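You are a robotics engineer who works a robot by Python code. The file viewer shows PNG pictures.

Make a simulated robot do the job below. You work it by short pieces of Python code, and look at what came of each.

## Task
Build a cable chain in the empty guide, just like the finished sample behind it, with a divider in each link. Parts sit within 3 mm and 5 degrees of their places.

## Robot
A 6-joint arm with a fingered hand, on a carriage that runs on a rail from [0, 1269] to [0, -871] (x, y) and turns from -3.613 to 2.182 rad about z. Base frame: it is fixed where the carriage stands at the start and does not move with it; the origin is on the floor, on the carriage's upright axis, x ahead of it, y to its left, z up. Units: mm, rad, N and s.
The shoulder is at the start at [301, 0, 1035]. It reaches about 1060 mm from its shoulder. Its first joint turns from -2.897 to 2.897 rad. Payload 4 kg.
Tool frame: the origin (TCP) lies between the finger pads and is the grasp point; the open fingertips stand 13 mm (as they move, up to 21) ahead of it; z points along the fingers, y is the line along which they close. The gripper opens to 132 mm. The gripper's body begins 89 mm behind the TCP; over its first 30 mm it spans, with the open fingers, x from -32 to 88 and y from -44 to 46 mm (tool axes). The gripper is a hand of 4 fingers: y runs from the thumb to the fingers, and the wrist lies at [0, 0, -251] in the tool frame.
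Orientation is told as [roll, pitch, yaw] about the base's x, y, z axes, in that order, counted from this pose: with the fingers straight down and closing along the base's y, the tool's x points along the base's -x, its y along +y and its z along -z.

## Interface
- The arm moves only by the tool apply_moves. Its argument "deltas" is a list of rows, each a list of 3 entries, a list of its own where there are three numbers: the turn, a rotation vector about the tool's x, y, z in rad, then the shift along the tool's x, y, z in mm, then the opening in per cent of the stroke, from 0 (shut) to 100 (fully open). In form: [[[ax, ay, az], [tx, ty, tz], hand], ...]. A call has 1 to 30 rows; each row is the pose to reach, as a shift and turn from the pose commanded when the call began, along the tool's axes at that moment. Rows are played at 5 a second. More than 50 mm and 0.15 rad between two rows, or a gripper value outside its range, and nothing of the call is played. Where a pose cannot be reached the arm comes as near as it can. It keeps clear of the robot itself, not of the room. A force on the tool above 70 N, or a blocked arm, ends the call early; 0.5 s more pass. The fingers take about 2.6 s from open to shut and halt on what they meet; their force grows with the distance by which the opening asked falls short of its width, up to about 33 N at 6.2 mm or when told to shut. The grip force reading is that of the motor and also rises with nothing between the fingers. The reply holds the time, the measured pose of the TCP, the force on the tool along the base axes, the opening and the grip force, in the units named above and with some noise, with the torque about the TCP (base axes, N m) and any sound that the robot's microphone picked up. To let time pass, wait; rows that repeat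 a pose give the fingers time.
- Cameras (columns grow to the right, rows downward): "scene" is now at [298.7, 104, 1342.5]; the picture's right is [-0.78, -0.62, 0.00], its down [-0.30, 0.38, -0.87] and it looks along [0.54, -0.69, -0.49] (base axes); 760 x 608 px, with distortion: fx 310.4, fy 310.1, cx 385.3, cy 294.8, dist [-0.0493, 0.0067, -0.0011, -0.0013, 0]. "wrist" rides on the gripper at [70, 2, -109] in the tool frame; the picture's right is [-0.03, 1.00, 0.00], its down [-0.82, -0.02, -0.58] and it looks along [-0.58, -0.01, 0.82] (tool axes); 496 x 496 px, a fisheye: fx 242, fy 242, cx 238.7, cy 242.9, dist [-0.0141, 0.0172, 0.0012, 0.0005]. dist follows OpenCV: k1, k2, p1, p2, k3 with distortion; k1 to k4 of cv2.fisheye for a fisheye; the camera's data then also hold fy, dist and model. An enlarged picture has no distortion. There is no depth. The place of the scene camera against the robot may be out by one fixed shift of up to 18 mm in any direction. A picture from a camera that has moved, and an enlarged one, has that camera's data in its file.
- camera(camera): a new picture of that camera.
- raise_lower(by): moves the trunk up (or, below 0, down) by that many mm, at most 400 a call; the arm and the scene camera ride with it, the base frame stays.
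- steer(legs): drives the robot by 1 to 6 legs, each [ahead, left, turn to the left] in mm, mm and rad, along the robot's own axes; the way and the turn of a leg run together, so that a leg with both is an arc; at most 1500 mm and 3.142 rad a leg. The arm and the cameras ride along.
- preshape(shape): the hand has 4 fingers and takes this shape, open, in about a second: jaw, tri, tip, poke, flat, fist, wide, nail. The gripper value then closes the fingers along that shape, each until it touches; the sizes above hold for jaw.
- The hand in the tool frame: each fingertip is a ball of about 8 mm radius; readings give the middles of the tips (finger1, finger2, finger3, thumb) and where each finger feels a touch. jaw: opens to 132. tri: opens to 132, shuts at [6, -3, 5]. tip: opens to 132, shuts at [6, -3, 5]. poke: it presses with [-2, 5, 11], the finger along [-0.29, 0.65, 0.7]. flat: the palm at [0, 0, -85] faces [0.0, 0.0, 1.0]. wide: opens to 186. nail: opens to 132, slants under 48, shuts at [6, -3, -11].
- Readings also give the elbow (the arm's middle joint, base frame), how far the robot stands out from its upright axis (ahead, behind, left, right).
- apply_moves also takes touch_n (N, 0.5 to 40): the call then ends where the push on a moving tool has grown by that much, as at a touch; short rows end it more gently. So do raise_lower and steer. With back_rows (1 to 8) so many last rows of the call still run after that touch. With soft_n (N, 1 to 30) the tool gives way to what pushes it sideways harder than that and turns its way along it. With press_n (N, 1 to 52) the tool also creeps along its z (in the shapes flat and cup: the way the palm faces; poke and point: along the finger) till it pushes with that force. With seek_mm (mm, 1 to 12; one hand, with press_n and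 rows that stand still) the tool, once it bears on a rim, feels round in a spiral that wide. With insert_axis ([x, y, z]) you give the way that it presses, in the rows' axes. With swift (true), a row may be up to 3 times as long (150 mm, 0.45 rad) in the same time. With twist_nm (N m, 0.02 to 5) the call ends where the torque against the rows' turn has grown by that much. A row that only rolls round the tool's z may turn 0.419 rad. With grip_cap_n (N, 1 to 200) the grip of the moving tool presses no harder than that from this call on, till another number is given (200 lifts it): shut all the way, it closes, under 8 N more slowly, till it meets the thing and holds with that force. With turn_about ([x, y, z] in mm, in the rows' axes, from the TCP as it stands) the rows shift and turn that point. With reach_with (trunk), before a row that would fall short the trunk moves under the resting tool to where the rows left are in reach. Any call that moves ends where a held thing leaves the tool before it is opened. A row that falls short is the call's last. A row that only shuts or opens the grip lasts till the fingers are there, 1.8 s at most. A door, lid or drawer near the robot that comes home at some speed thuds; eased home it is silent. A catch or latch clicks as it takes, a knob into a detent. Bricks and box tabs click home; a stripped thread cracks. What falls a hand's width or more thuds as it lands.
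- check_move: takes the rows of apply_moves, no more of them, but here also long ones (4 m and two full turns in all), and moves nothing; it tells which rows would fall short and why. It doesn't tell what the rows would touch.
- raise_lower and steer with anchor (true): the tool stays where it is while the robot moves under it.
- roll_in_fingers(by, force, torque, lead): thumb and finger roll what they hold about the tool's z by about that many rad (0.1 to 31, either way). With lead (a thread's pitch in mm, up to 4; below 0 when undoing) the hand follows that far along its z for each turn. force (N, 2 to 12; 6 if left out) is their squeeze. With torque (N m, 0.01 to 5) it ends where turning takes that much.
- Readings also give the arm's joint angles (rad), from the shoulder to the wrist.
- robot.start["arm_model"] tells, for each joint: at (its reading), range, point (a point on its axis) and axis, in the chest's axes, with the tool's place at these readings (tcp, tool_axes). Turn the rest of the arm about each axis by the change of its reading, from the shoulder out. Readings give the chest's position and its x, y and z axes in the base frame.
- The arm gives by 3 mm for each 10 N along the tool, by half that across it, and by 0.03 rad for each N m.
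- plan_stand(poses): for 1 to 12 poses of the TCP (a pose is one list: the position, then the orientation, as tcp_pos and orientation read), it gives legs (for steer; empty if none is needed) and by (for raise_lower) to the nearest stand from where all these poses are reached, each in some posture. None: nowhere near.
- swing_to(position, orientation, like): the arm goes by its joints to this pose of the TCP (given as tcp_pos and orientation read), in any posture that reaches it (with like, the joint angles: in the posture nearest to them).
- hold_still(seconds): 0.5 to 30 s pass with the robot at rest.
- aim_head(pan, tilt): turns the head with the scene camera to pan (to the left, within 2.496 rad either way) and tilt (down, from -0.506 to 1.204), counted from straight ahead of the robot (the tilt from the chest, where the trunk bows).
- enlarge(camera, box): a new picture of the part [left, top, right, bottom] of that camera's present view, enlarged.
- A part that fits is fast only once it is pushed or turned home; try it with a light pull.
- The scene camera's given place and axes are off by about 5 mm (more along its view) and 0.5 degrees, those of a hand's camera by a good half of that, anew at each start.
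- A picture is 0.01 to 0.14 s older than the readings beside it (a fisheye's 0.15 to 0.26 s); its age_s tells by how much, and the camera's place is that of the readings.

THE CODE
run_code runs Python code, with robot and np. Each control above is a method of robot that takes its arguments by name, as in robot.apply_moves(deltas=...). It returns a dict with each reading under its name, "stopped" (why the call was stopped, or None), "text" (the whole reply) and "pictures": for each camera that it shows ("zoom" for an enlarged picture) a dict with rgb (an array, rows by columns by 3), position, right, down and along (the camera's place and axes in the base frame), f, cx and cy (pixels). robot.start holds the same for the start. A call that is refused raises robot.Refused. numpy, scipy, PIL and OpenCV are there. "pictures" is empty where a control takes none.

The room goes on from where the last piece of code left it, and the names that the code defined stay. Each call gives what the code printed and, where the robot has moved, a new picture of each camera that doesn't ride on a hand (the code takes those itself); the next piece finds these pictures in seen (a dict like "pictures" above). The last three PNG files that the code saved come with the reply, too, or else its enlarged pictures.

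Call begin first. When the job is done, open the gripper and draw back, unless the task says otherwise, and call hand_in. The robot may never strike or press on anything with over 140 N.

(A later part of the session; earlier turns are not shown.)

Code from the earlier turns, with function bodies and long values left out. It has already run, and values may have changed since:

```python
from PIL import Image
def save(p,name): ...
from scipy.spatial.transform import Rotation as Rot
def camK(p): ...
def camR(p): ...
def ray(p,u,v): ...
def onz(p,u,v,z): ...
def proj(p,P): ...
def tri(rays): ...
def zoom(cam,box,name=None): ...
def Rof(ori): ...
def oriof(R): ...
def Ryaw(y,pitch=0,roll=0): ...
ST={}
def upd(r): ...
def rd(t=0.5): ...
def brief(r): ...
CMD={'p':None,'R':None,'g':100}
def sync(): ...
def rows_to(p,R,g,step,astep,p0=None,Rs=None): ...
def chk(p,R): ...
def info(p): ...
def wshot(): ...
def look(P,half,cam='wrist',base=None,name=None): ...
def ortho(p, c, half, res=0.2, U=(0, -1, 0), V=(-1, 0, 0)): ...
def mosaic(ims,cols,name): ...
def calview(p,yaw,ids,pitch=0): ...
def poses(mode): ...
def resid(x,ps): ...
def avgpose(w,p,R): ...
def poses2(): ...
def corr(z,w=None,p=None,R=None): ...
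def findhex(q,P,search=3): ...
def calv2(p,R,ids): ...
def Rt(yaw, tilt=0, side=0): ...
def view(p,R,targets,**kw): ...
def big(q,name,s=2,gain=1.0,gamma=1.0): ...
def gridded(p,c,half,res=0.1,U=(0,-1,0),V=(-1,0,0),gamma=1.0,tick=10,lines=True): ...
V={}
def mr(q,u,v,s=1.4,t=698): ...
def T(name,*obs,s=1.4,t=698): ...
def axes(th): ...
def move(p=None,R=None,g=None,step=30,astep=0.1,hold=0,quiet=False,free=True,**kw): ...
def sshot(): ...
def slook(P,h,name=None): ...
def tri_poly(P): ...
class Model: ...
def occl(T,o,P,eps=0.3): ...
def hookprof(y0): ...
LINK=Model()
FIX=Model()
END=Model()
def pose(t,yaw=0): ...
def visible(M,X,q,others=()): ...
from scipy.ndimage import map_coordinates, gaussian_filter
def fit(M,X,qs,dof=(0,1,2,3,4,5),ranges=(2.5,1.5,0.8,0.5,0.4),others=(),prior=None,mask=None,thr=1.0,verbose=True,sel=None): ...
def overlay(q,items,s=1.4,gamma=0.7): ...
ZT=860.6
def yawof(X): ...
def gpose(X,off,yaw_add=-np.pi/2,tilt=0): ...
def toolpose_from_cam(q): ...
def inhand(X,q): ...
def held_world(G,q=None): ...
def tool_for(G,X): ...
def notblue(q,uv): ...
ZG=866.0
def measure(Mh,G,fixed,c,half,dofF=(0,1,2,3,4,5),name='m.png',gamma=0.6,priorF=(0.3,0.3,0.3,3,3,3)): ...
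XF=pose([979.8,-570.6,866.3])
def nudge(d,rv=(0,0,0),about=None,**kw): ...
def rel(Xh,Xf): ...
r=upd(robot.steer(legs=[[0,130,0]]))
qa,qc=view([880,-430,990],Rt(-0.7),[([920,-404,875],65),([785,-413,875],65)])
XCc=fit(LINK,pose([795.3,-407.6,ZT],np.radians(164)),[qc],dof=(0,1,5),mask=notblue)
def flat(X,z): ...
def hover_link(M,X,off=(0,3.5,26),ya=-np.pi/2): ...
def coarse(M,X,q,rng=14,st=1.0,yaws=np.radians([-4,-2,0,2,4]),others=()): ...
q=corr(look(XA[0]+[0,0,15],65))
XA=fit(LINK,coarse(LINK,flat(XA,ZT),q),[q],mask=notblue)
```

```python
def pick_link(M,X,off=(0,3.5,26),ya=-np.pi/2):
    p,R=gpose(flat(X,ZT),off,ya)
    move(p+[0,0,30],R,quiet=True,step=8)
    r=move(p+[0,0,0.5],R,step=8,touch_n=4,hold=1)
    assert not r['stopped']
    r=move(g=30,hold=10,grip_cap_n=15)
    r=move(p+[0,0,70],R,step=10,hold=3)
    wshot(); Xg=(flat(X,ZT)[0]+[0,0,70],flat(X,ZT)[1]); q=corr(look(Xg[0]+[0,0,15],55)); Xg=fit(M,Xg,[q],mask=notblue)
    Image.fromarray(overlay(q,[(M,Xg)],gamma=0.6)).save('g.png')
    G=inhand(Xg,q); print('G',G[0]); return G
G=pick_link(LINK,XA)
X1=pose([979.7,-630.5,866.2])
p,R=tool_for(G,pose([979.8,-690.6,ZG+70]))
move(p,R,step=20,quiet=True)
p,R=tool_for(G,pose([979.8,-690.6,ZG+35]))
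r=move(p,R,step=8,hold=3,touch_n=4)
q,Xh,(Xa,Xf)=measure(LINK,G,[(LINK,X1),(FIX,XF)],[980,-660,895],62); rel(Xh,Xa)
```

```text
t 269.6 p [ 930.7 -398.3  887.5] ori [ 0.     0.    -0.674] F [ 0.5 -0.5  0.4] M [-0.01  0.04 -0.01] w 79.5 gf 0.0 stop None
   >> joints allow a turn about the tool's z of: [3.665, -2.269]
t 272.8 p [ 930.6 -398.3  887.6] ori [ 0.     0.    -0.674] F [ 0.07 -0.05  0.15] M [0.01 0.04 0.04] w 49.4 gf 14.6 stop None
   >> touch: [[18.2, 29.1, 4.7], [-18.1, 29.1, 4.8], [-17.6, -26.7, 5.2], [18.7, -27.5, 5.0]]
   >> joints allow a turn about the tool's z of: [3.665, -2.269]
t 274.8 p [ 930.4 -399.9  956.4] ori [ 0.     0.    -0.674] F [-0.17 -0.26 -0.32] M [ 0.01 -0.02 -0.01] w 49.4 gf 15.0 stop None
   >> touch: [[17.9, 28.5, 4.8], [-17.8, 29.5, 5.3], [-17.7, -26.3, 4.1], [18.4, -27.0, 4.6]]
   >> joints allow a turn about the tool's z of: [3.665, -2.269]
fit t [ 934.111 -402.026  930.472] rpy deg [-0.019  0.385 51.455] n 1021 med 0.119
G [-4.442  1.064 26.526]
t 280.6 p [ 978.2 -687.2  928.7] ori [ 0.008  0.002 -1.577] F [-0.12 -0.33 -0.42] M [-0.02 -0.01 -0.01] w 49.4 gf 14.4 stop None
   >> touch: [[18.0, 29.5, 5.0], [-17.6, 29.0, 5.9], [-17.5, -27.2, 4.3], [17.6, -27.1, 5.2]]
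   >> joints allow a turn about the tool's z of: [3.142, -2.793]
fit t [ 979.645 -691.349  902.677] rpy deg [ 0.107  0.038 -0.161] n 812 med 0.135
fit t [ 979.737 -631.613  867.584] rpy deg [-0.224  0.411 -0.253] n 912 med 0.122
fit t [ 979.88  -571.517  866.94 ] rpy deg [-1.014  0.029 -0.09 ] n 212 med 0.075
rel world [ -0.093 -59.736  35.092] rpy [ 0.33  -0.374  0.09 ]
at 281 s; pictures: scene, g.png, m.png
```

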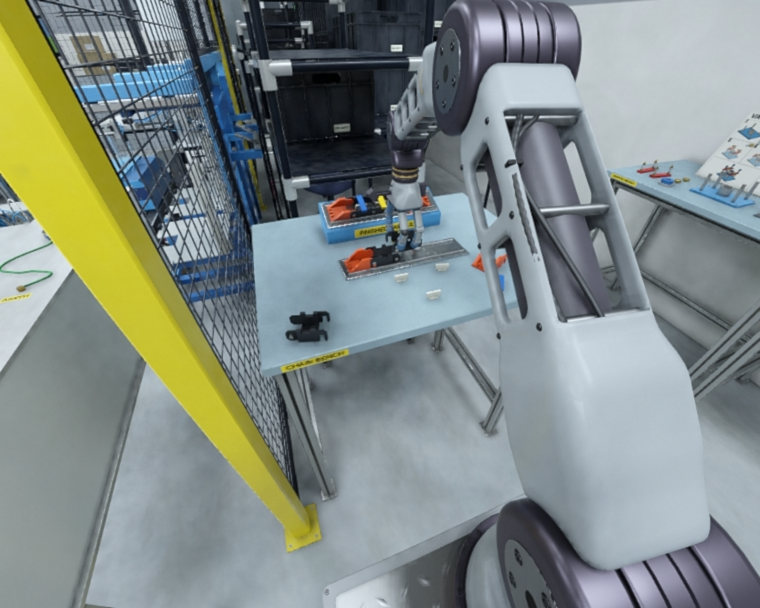

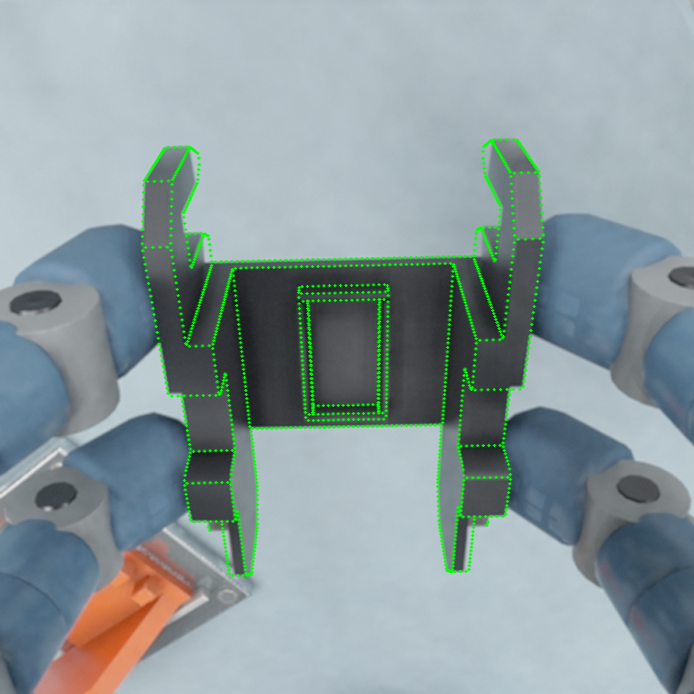

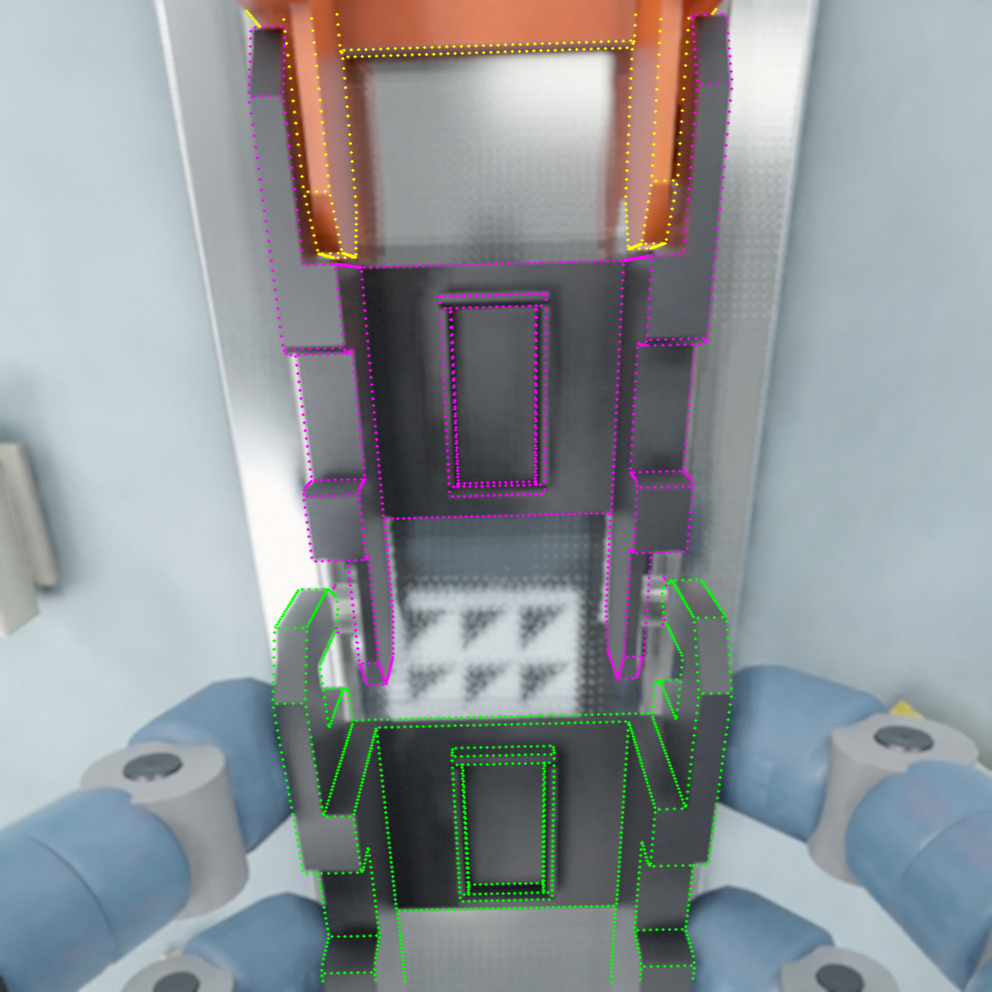

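```python
def descend(Mh,G,fixed,want,heights,c,half,d0,gain=0.8,touch=3.5):
    d=d0
    for h in heights:
        e=np.array([want[0]-d[0],want[1]-d[1],0])*gain; e=np.clip(e,-1.5,1.5); e[2]=h-d[2]
        r=nudge(e,step=1.5,touch_n=touch,quiet=True); F=np.array(r.get('mean force',r['contact_force']))
        q,Xh,Xs=measure(Mh,G,fixed,c,half); d,a=rel(Xh,Xs[0]); print('   h',h,'F',F)
        if r['stopped'] or np.linalg.norm(F)>touch: return d,False
    return d,True
d,ok=descend(LINK,G,[(LINK,X1)],(0,-60.1),[30,23,15,6,1.5],[980,-672,885],55,Xh[0]-Xa[0])
```

```text
fit t [ 979.759 -691.607  896.197] rpy deg [ 0.09   0.081 -0.302] n 853 med 0.105
fit t [ 979.731 -631.637  866.352] rpy deg [-0.204  0.339 -0.188] n 724 med 0.071
rel world [  0.028 -59.969  29.845] rpy [ 0.293 -0.259 -0.116]
   h 30 F [ 0.08  0.08 -0.14]
fit t [ 980.078 -690.695  890.383] rpy deg [ 0.072 -0.032 -0.147] n 884 med 0.112
fit t [ 980.163 -630.831  867.324] rpy deg [-0.193  0.199 -0.206] n 750 med 0.076
rel world [ -0.086 -59.864  23.059] rpy [ 0.264 -0.232  0.058]
   h 23 F [ 0.12 -0.13 -0.35]
fit t [ 979.993 -690.508  881.764] rpy deg [ 0.131 -0.072 -0.136] n 908 med 0.105
fit t [ 980.386 -630.869  866.63 ] rpy deg [-0.271  0.291 -0.19 ] n 774 med 0.077
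rel world [ -0.393 -59.638  15.134] rpy [ 0.401 -0.364  0.052]
   h 15 F [ 0.23  0.08 -0.38]
fit t [ 979.615 -691.08   872.277] rpy deg [-0.055 -0.069 -0.227] n 926 med 0.126
fit t [ 979.83  -631.302  866.687] rpy deg [-0.253  0.185 -0.259] n 814 med 0.092
rel world [ -0.215 -59.779   5.589] rpy [ 0.197 -0.255  0.031]
   h 6 F [ 0.16 -0.33 -0.46]
fit t [ 979.925 -690.784  869.617] rpy deg [ 0.135 -0.409  0.007] n 874 med 0.104
fit t [ 980.258 -631.049  867.525] rpy deg [-0.245  0.318 -0.173] n 771 med 0.087
rel world [ -0.334 -59.735   2.092] rpy [ 0.378 -0.728  0.177]
   h 1.5 F [-0.11  0.18 -0.06]
at 289 s; pictures: scene, m.png
```

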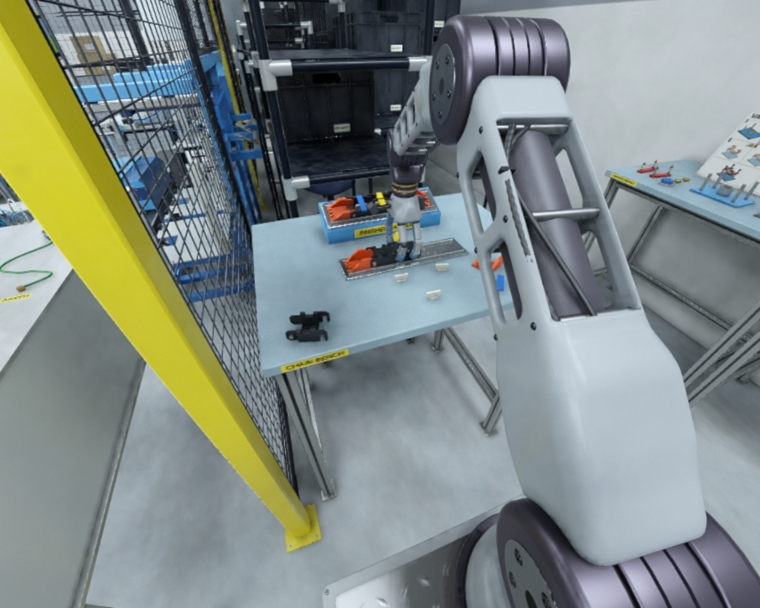

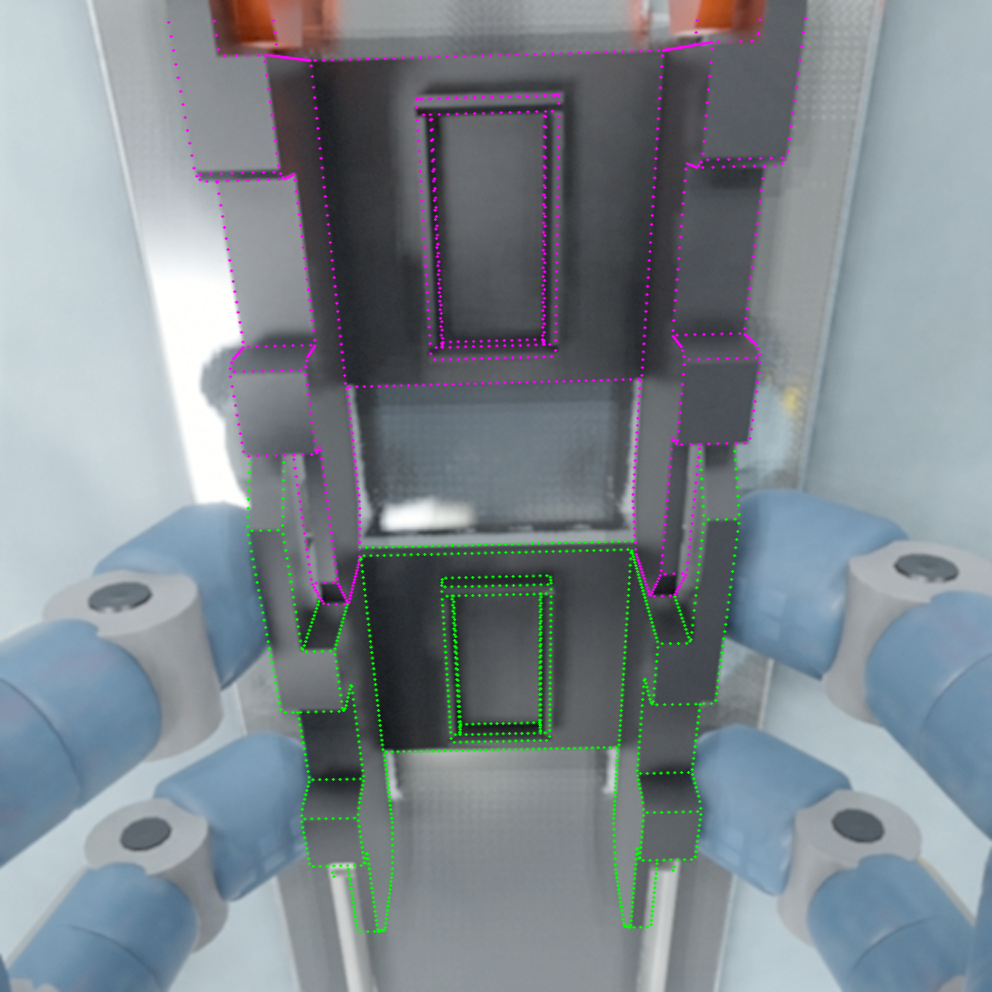

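```python
r=nudge([0.5,-0.3,-7],step=0.7,touch_n=10,hold=2)
q,Xh,(Xa,)=measure(LINK,G,[(LINK,X1)],[980,-672,880],55,name=None); rel(Xh,Xa)
r=move(g=58,hold=6,free=False)
r=nudge([0,0,50],step=10); sync()
X2=pose([979.8,-690.5,866.2])
wshot(); q=corr(look([980,-675,880],62)); Xb=fit(LINK,X2,[q],others=[(LINK,X1)],mask=notblue); Xa=fit(LINK,X1,[q],others=[(LINK,Xb),(FIX,XF)],mask=notblue); rel(Xb,Xa)
Image.fromarray(overlay(q,[(LINK,Xb),(LINK,Xa)],s=1.4,gamma=0.6)).save('g.png')
move([960,-680,990],quiet=True)
move([850,-520,990],Rt(0),quiet=True)
XCc=flat(XCc,ZT)
p,R=gpose(XCc,(0,3.5,26)); print(oriof(R)); chk(p+[0,0,80],R)
```

```text
t 291.4 p [ 979.4 -687.8  892.5] ori [ 0.007  0.002 -1.575] F [-1.07  0.62  8.15] M [0.02 0.17 0.  ] w 49.7 gf 15.1 stop None
   >> touch: [[18.3, 27.7, 4.7], [-18.1, 29.0, 4.8], [-17.9, -26.6, 5.2], [18.0, -28.3, 5.0]]
   >> joints allow a turn about the tool's z of: [3.142, -2.793]
fit t [ 980.272 -691.398  866.913] rpy deg [-0.003  0.127 -0.056] n 877 med 0.102
fit t [ 980.241 -631.366  866.766] rpy deg [-0.188  0.166 -0.039] n 778 med 0.08
rel world [  0.031 -60.032   0.147] rpy [ 0.185 -0.039 -0.018]
t 294.4 p [ 979.4 -687.8  892.5] ori [ 0.007  0.002 -1.577] F [0.07 0.1  0.69] M [ 0.03  0.   -0.02] w 76.7 gf 0.1 stop None
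   >> joints allow a turn about the tool's z of: [3.142, -2.793]
t 295.9 p [ 980.9 -687.5  938. ] ori [ 0.007  0.002 -1.575] F [-0.36  0.12  0.01] M [ 0.03  0.01 -0.02] w 77.1 gf 0.1 stop None
   >> joints allow a turn about the tool's z of: [3.142, -2.793]
fit t [ 980.387 -691.024  866.992] rpy deg [ 0.257  0.491 -0.107] n 906 med 0.124
fit t [ 980.3   -630.891  866.891] rpy deg [-0.232  0.358 -0.018] n 732 med 0.101
rel world [  0.087 -60.133   0.102] rpy [ 0.49   0.134 -0.092]
[0.    0.    1.277]
every row is in reach
fingertips at the last pose, as now bent (base frame): [[744.0, -416.0, 961.0], [754.0, -382.0, 961.0], [843.0, -409.0, 961.0], [832.0, -443.0, 960.0]]
at 300 s; pictures: scene, g.png
```

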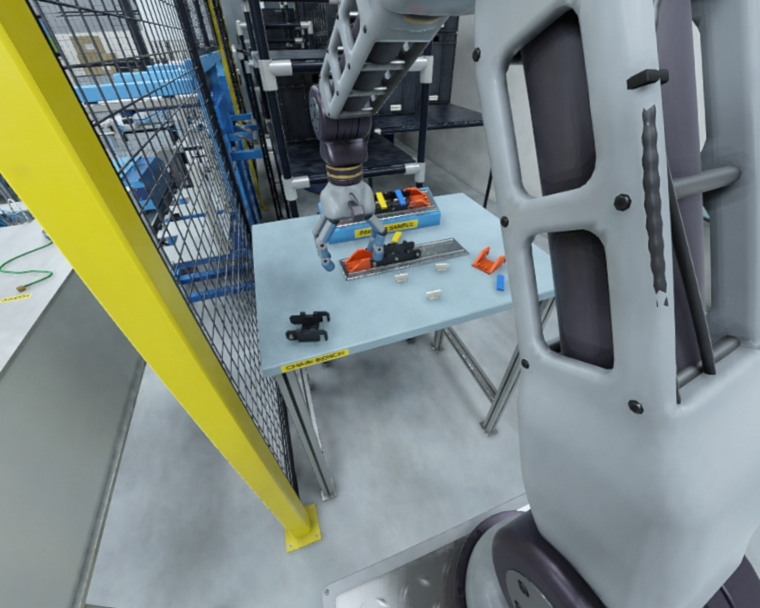

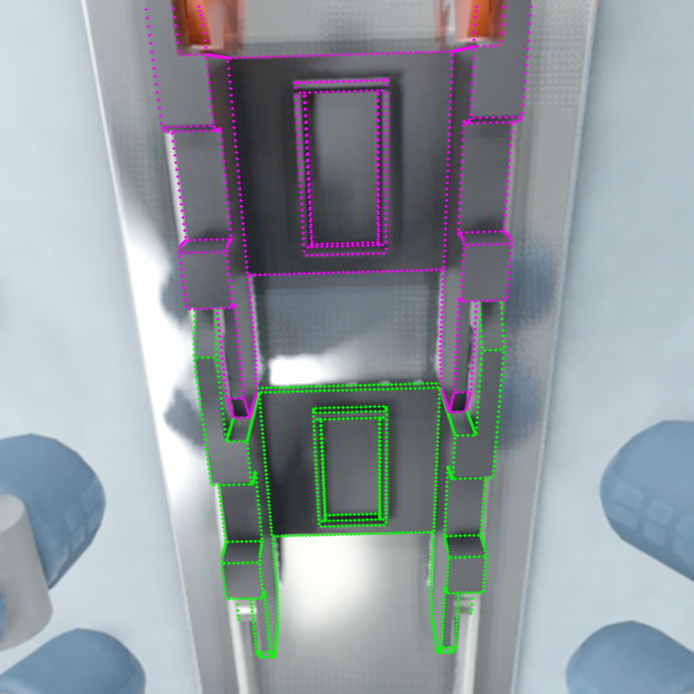

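```python
XCc=hover_link(LINK,XCc)
```

```text
t 304.7 p [ 793.7 -411.7  921.6] ori [-0.001 -0.002  1.275] F [ 0.28  0.23 -0.2 ] M [ 0.01 -0.01  0.03] w 78.7 gf 0.1 stop None
   >> joints allow a turn about the tool's z of: [5.411, -0.349]
fit t [ 794.615 -407.33   860.303] rpy deg [  0.084   0.062 162.965] n 1122 med 0.091
at 305 s; pictures: scene, m.png
```

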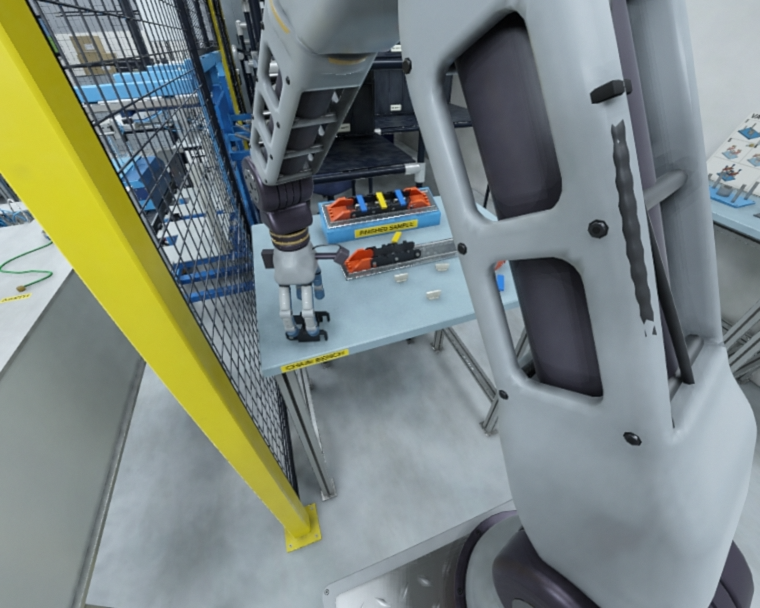

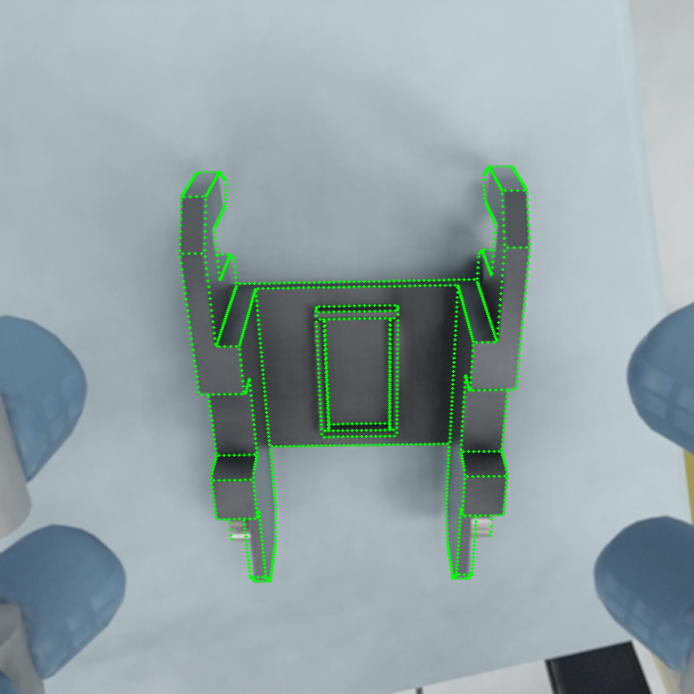

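```python
G=pick_link(LINK,XCc)
move([830,-520,970],Rt(0),step=20,quiet=True)
p,R=tool_for(G,pose([980,-750.6,ZG+70]))
move(p,R,step=20,quiet=True)
p,R=tool_for(G,pose([980,-750.6,ZG+35]))
r=move(p,R,step=8,hold=3,touch_n=4)
X2=pose([980,-690.8,866.5])
q,Xh,(Xa,Xf)=measure(LINK,G,[(LINK,X2),(LINK,X1)],[980,-720,895],62); rel(Xh,Xa)
```

```text
t 306.9 p [ 792.9 -409.8  886.7] ori [-0.001 -0.002  1.275] F [-0.6  0.6 -0.8] M [0.01 0.02 0.06] w 78.7 gf 0.0 stop None
   >> joints allow a turn about the tool's z of: [5.411, -0.349]
t 310.1 p [ 792.9 -409.9  886.6] ori [-0.001 -0.002  1.275] F [-0.05  0.01  0.05] M [ 0.    0.04 -0.01] w 50.6 gf 15.6 stop None
   >> touch: [[18.9, 29.3, 4.7], [-18.0, 28.5, 5.4], [-18.9, -27.2, 4.6], [17.9, -27.3, 5.4]]
   >> joints allow a turn about the tool's z of: [5.411, -0.349]
t 312.2 p [ 793.5 -410.7  957.1] ori [0.007 0.005 1.276] F [-0.19  0.06  0.07] M [-0.01  0.05 -0.01] w 50.6 gf 15.1 stop None
   >> touch: [[18.5, 29.0, 5.4], [-17.4, 28.3, 5.1], [-19.6, -28.1, 5.3], [17.3, -26.9, 4.7]]
   >> joints allow a turn about the tool's z of: [5.411, -0.349]
fit t [ 793.985 -407.733  930.871] rpy deg [  0.463  -0.319 162.129] n 1012 med 0.117
G [-3.794  0.681 26.072]
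t 321.2 p [ 979.2 -747.1  925.2] ori [ 0.001  0.    -1.552] F [-0.18  0.03 -0.27] M [0.03 0.01 0.02] w 50.3 gf 14.8 stop None
   >> touch: [[18.0, 28.5, 4.7], [-18.1, 27.5, 4.1], [-17.7, -28.8, 5.6], [17.8, -27.2, 5.0]]
   >> joints allow a turn about the tool's z of: [3.142, -2.618]
fit t [ 980.285 -750.691  899.468] rpy deg [ 0.108  0.257 -0.042] n 870 med 0.125
fit t [ 980.354 -692.287  865.83 ] rpy deg [-1.726  0.395 -0.014] n 841 med 0.155
fit t [ 980.365 -630.296  868.28 ] rpy deg [ 3.977  0.241 -0.008] n 202 med 0.101
rel world [ -0.069 -58.404  33.639] rpy [ 1.834 -0.138 -0.04 ]
at 321 s; pictures: scene, g.png, m.png
```

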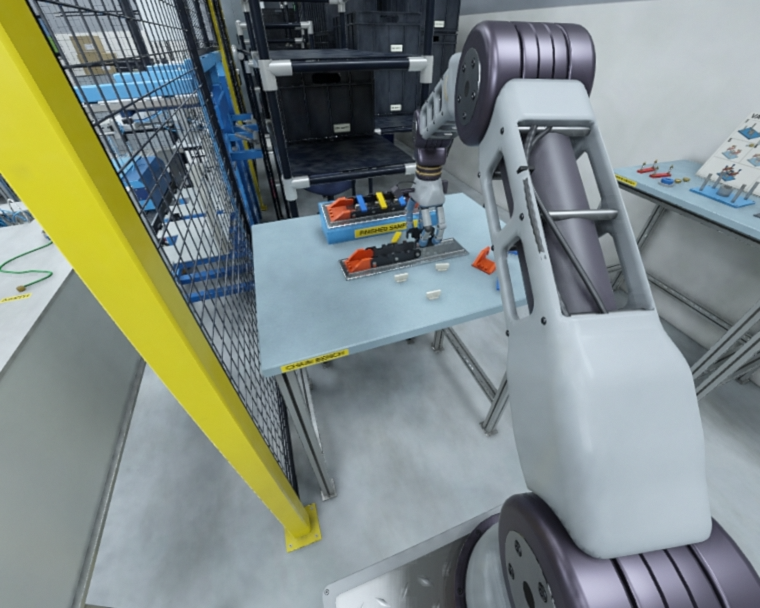

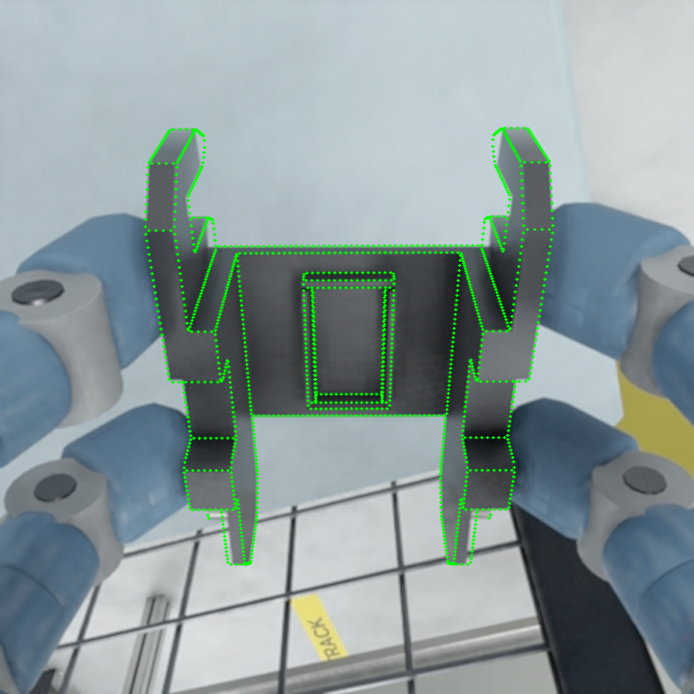

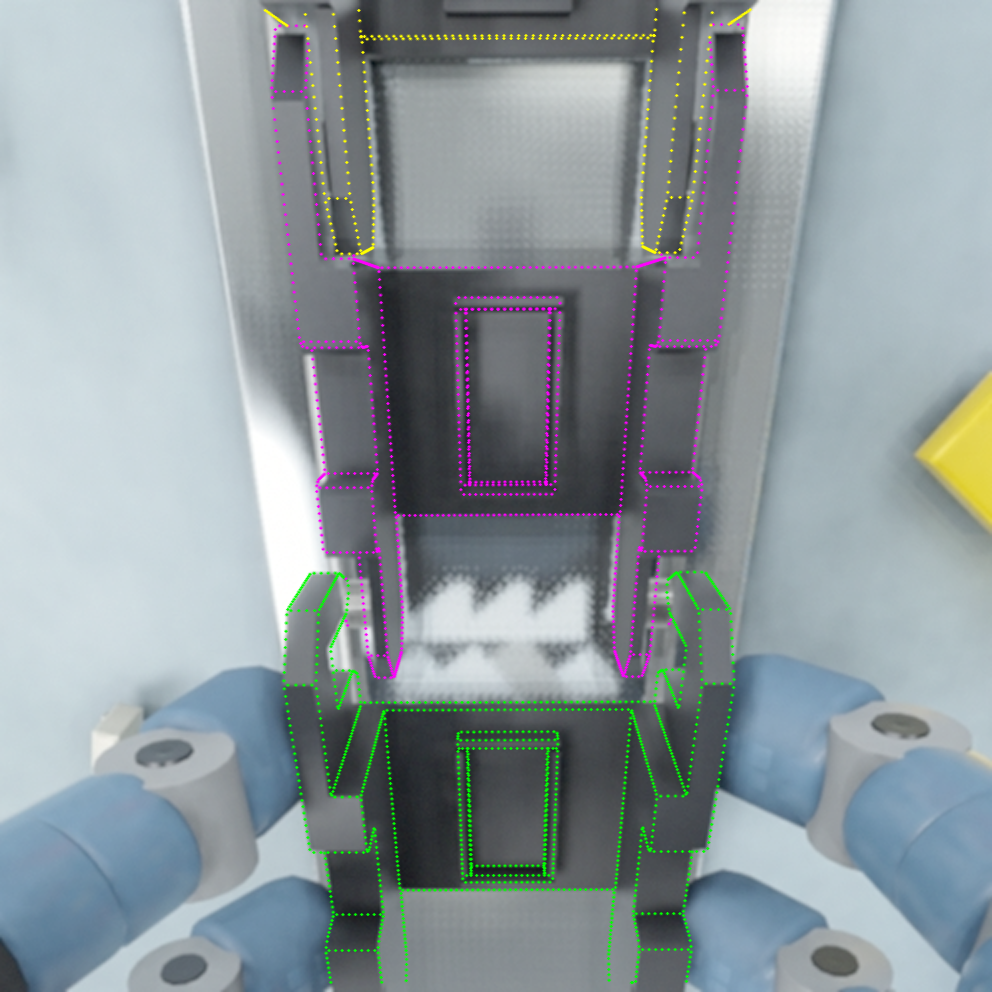

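```python
measure.__defaults__=((0,1,2,5),'m.png',0.6,(0.3,0.3,0.3,3,3,3))
q,Xh,(Xa,)=measure(LINK,G,[(LINK,pose([980.3,-691.8,866.3]))],[980,-720,895],62,name='g.png'); d,a=rel(Xh,Xa)
X2=pose([980.2,-691.2,866.5])
d,ok=descend(LINK,G,[(LINK,X2)],(0,-60.1),[32,29,23,15,6,1.5],[980,-732,885],55,d)
```

```text
fit t [ 980.267 -750.674  899.493] rpy deg [ 0.097  0.307 -0.036] n 876 med 0.129
fit t [ 980.493 -692.384  865.818] rpy deg [0.    0.    0.074] n 986 med 0.163
rel world [ -0.226 -58.289  33.675] rpy [ 0.096  0.307 -0.11 ]
fit t [ 980.08  -750.828  899.339] rpy deg [0.103 0.237 0.077] n 855 med 0.104
fit t [ 979.713 -690.861  866.819] rpy deg [0.    0.    0.082] n 760 med 0.102
rel world [  0.367 -59.968  32.52 ] rpy [ 0.103  0.237 -0.004]
   h 32 F [-0.24 -0.36 -0.59]
fit t [ 979.865 -752.246  895.408] rpy deg [0.053 0.139 0.07 ] n 839 med 0.108
fit t [ 980.961 -691.671  865.607] rpy deg [0.    0.    0.015] n 733 med 0.095
rel world [ -1.096 -60.575  29.801] rpy [0.053 0.139 0.055]
   h 29 F [ 0.06 -0.07 -0.37]
fit t [ 979.97  -751.595  888.045] rpy deg [0.08  0.076 0.04 ] n 928 med 0.112
fit t [ 980.176 -691.918  866.649] rpy deg [0.    0.    0.007] n 781 med 0.1
rel world [ -0.206 -59.677  21.397] rpy [0.08  0.076 0.033]
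   h 23 F [-0.04 -0.24 -0.43]
fit t [ 979.958 -751.575  882.26 ] rpy deg [0.051 0.14  0.122] n 945 med 0.121
fit t [ 980.064 -691.516  866.042] rpy deg [0.    0.    0.012] n 801 med 0.107
rel world [ -0.106 -60.058  16.218] rpy [0.051 0.14  0.109]
   h 15 F [ 0.05  0.39 -0.64]
fit t [ 980.747 -752.087  873.312] rpy deg [0.165 0.126 0.172] n 954 med 0.117
fit t [ 980.364 -691.853  867.136] rpy deg [0.    0.    0.147] n 800 med 0.105
rel world [  0.382 -60.233   6.177] rpy [0.165 0.126 0.025]
   h 6 F [-0.2   0.2  -0.24]
fit t [ 980.766 -751.223  867.345] rpy deg [0.216 0.064 0.143] n 933 med 0.125
fit t [ 980.818 -691.294  866.932] rpy deg [0.    0.    0.156] n 757 med 0.106
rel world [ -0.052 -59.929   0.413] rpy [ 0.216  0.064 -0.012]
   h 1.5 F [ 0.27 -0.18 -0.35]
at 330 s; pictures: scene, g.png, m.png
```

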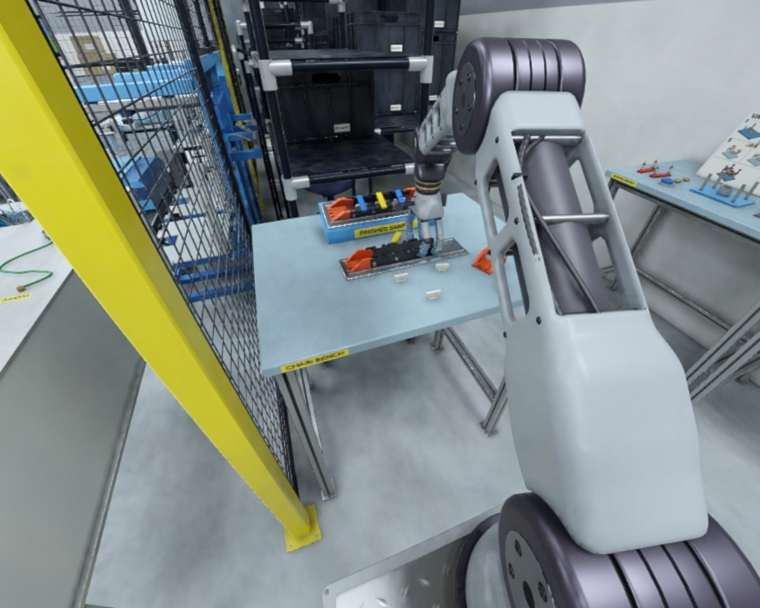

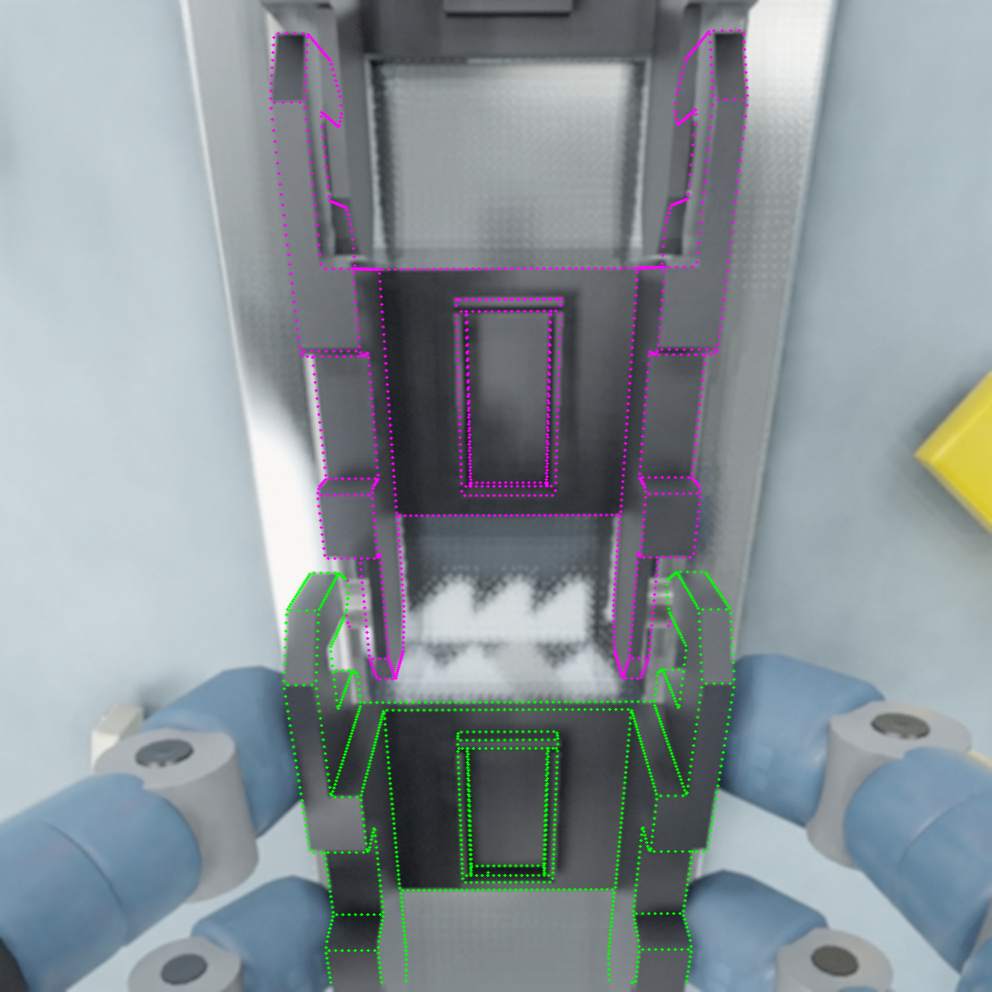

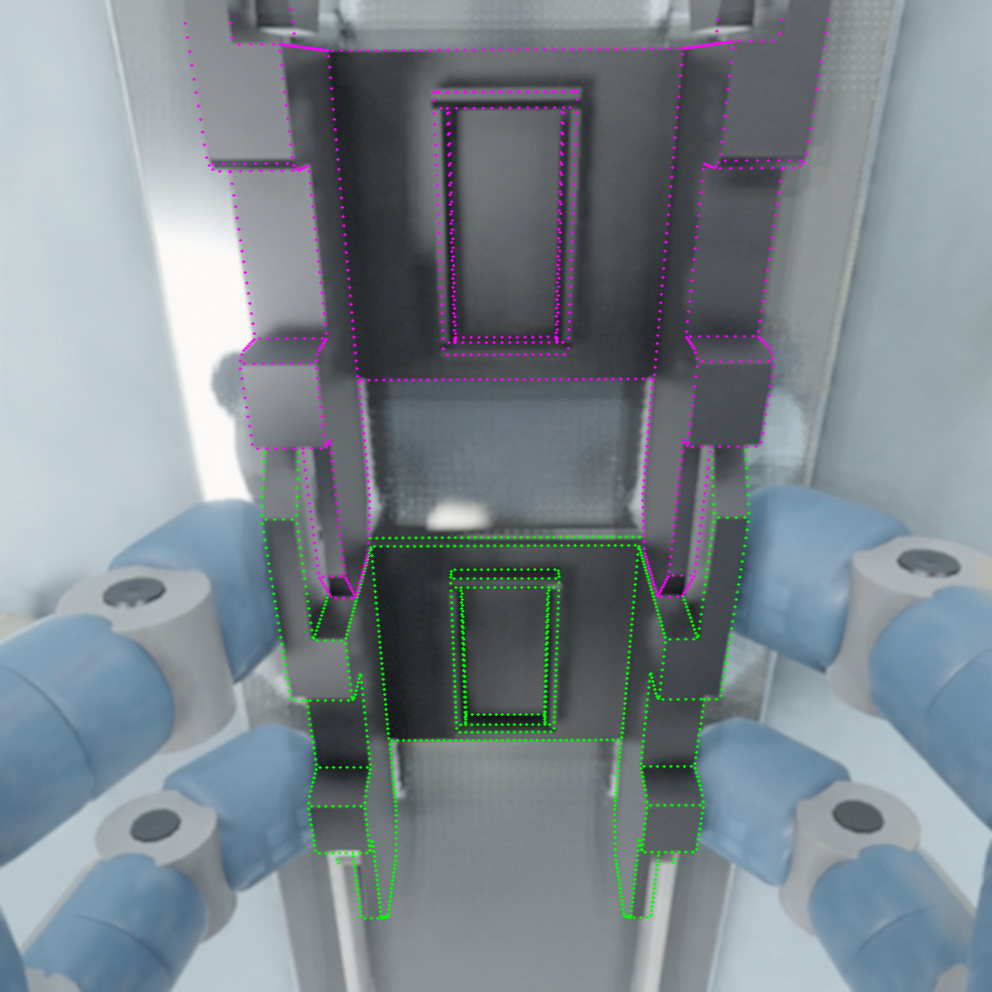

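```python
r=nudge([0,0,-6],step=0.7,touch_n=10,hold=2)
q,Xh,(Xa,)=measure(LINK,G,[(LINK,X2)],[980,-732,880],55,name=None); rel(Xh,Xa)
r=move(g=58,hold=6,free=False)
r=nudge([0,0,50],step=10); sync()
X3=pose([980.2,-751.2,866.5])
wshot(); q=corr(look([980,-735,880],62)); Xb=fit(LINK,X3,[q],others=[(LINK,X2)],mask=notblue); Xa=fit(LINK,X2,[q],others=[(LINK,Xb),(LINK,X1)],mask=notblue); rel(Xb,Xa)
Image.fromarray(overlay(q,[(LINK,Xb),(LINK,Xa)],s=1.4,gamma=0.6)).save('g.png')
move([920,-750,1000],quiet=True)
r=upd(robot.steer(legs=[[0,-140,0]])); brief(r); sync(); print(r['robot x, y, heading'])
robot.aim_head(pan=-0.35,tilt=0.7)
XE=fit(END,pose([873.9,-890.8,ZT],np.radians(-157.2)),[V['E_front'],V['E_top'],V['E_left']])
move([890,-890,990],Rt(-np.pi+0.2),quiet=True)
p,R=gpose(flat(XE,ZT),(0,6.5,24.9),tilt=0.2)
move(p+[0,0,80],R,quiet=True)
q,=view(p+[0,0,35],R,[(XE[0]+[0,0,15],60)]); brief(ST['r'])
XE=fit(END,XE,[q],mask=notblue)
Image.fromarray(overlay(q,[(END,XE)],gamma=0.8)).save('m.png')
```

```text
t 332.6 p [ 979.8 -747.6  890.8] ori [ 0.001  0.    -1.552] F [-0.55  1.82  8.46] M [0.03 0.07 0.01] w 50.3 gf 15.1 stop None
   >> touch: [[17.9, 29.5, 4.8], [-18.1, 28.0, 5.3], [-18.5, -28.2, 4.3], [17.6, -27.2, 5.4]]
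   >> joints allow a turn about the tool's z of: [3.142, -2.618]
fit t [ 980.711 -751.666  866.256] rpy deg [0.145 0.191 0.207] n 920 med 0.114
fit t [ 980.862 -691.649  866.271] rpy deg [0.    0.    0.176] n 760 med 0.099
rel world [ -0.151 -60.017  -0.016] rpy [0.144 0.192 0.031]
t 335.6 p [ 979.8 -747.7  890.8] ori [ 0.001  0.    -1.552] F [0.01 0.04 0.35] M [-0.02  0.   -0.03] w 75.7 gf 0.0 stop None
   >> joints allow a turn about the tool's z of: [3.142, -2.618]
t 337.3 p [ 979.9 -747.7  938.5] ori [ 0.001  0.    -1.552] F [ 0.42  0.2  -0.27] M [-0.01  0.   -0.02] w 75.7 gf 0.0 stop None
   >> joints allow a turn about the tool's z of: [3.142, -2.618]
fit t [ 979.432 -752.148  866.997] rpy deg [0.191 0.563 0.099] n 922 med 0.12
fit t [ 979.716 -691.968  866.805] rpy deg [-0.294  0.497  0.092] n 745 med 0.096
rel world [ -0.284 -60.181   0.193] rpy [0.485 0.067 0.002]
t 339.9 p [ 923.  -889.1  998.2] ori [ 0.001  0.    -1.552] F [0.2 1.6 0.1] M [-0.01  0.    0.  ] w 75.7 gf 0.1 stop None
[0.2, -710.3, -0.002]
fit t [ 873.623 -891.128  862.501] rpy deg [   0.523   -0.416 -157.004] n 1922 med 0.131
t 349.0 p [ 874.7 -898.   920.5] ori [0.003 0.202 1.971] F [ 0.18  0.19 -0.32] M [-0.01 -0.03  0.02] w 75.7 gf 0.0 stop None
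   >> joints allow a turn about the tool's z of: [0.349, -5.585]
fit t [ 872.985 -891.14   861.119] rpy deg [  -0.138   -0.174 -157.02 ] n 813 med 0.093
at 349 s; pictures: scene, g.png, m.png
```

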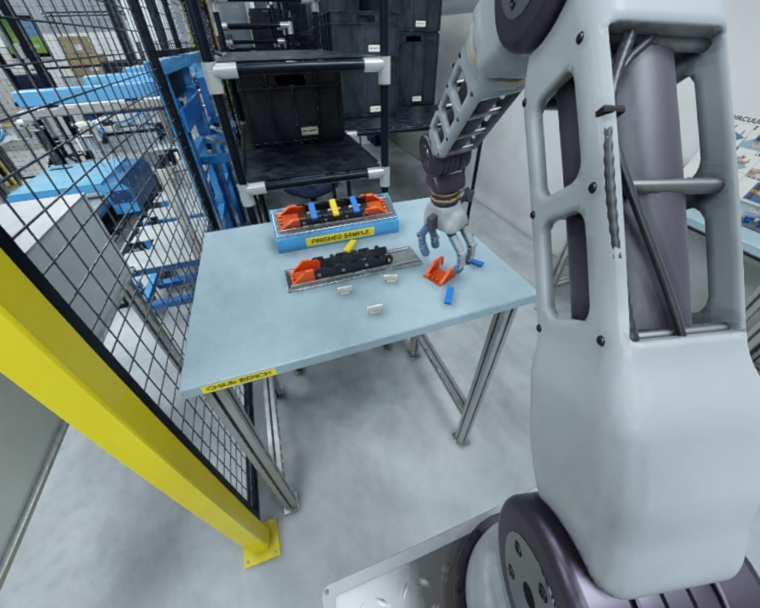

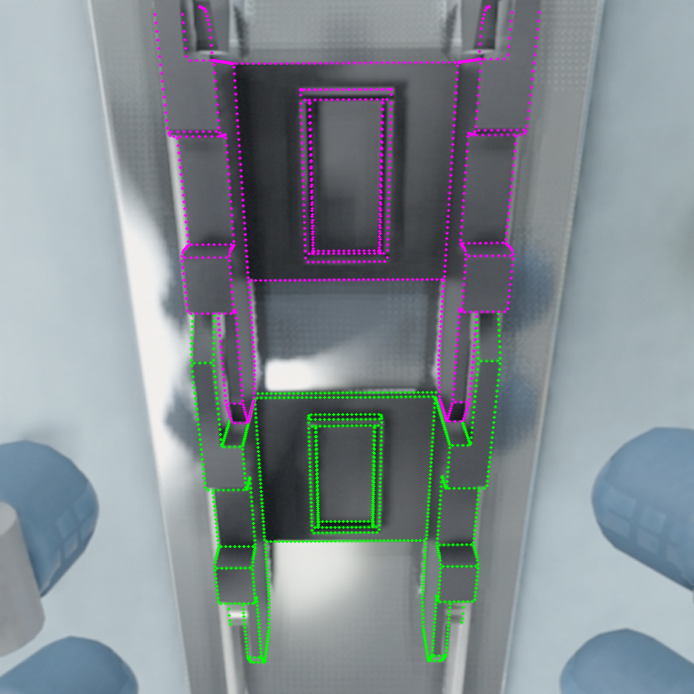

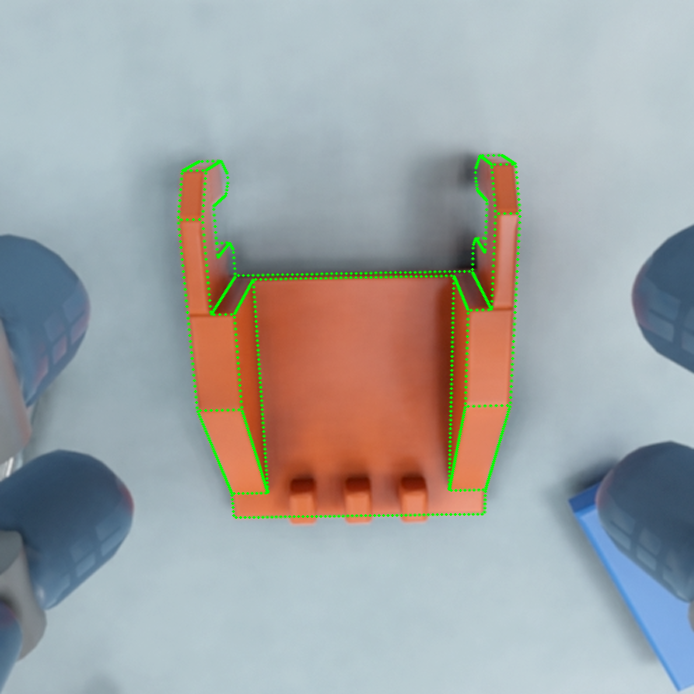

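```python
XE=flat(XE,ZT)
p,R=gpose(XE,(0,6.5,24.9),tilt=0.2)
r=move(p+[0,0,0.5],R,step=8,touch_n=3,hold=1); assert not r['stopped']
r=move(g=30,hold=10,grip_cap_n=15)
r=move(p+[0,0,70],R,step=10,hold=3)
wshot(); Xg=(XE[0]+[0,0,70],XE[1]); q=corr(look(Xg[0]+[0,0,15],55)); Xg=fit(END,Xg,[q],mask=notblue)
Image.fromarray(overlay(q,[(END,Xg)],gamma=0.8)).save('g.png')
G=inhand(Xg,q); print('G',G[0])
move([920,-870,965],Rt(-np.pi,0.2),step=20,quiet=True)
p,R=tool_for(G,pose([980,-811.4,ZG+70]))
move(p,R,step=20,quiet=True)
p,R=tool_for(G,pose([980,-811.4,ZG+35]))
r=move(p,R,step=8,hold=3,touch_n=4)
X3=pose([980,-751.5,866.5])
q,Xh,(Xa,)=measure(END,G,[(LINK,X3)],[980,-785,895],58); d,a=rel(Xh,Xa)
```

```text
t 350.9 p [ 874.8 -896.7  885.2] ori [0.003 0.2   1.971] F [ 0.4  0.1 -0.5] M [ 0.02 -0.03  0.04] w 75.7 gf 0.1 stop None
   >> joints allow a turn about the tool's z of: [0.349, -5.585]
t 353.9 p [ 874.8 -896.7  885.3] ori [0.003 0.202 1.971] F [-0.1   0.14  0.06] M [ 0.01 -0.02  0.01] w 51.0 gf 15.3 stop None
   >> touch: [[17.9, 28.0, 5.5], [-18.3, 28.3, 4.2], [-18.5, -27.8, 5.4], [18.2, -28.2, 4.7]]
   >> joints allow a turn about the tool's z of: [0.349, -5.585]
t 356.0 p [ 874.6 -897.2  955.6] ori [0.001 0.202 1.971] F [-0.04  0.16 -0.13] M [-0.03  0.01  0.02] w 51.0 gf 15.0 stop None
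   >> touch: [[18.2, 27.8, 4.7], [-17.9, 27.8, 4.0], [-17.9, -28.2, 4.7], [18.4, -28.1, 4.8]]
   >> joints allow a turn about the tool's z of: [0.349, -5.585]
fit t [ 871.924 -890.933  931.572] rpy deg [   0.067   -0.171 -157.199] n 783 med 0.114
G [-11.341   0.252  22.228]
t 364.6 p [ 980.8 -806.   926.3] ori [-0.002  0.202 -1.572] F [-0.15 -0.11 -0.2 ] M [-0.02 -0.01  0.01] w 51.0 gf 14.7 stop None
   >> touch: [[18.5, 28.5, 5.5], [-17.6, 27.7, 4.5], [-18.3, -28.2, 5.1], [17.9, -26.9, 4.9]]
   >> joints allow a turn about the tool's z of: [3.316, -2.618]
fit t [ 980.384 -812.362  903.796] rpy deg [-0.512  0.396 -0.41 ] n 594 med 0.105
fit t [ 980.194 -752.562  867.245] rpy deg [0.   0.   0.04] n 990 med 0.128
rel world [  0.19  -59.799  36.551] rpy [-0.512  0.396 -0.45 ]
at 365 s; pictures: scene, g.png, m.png
```

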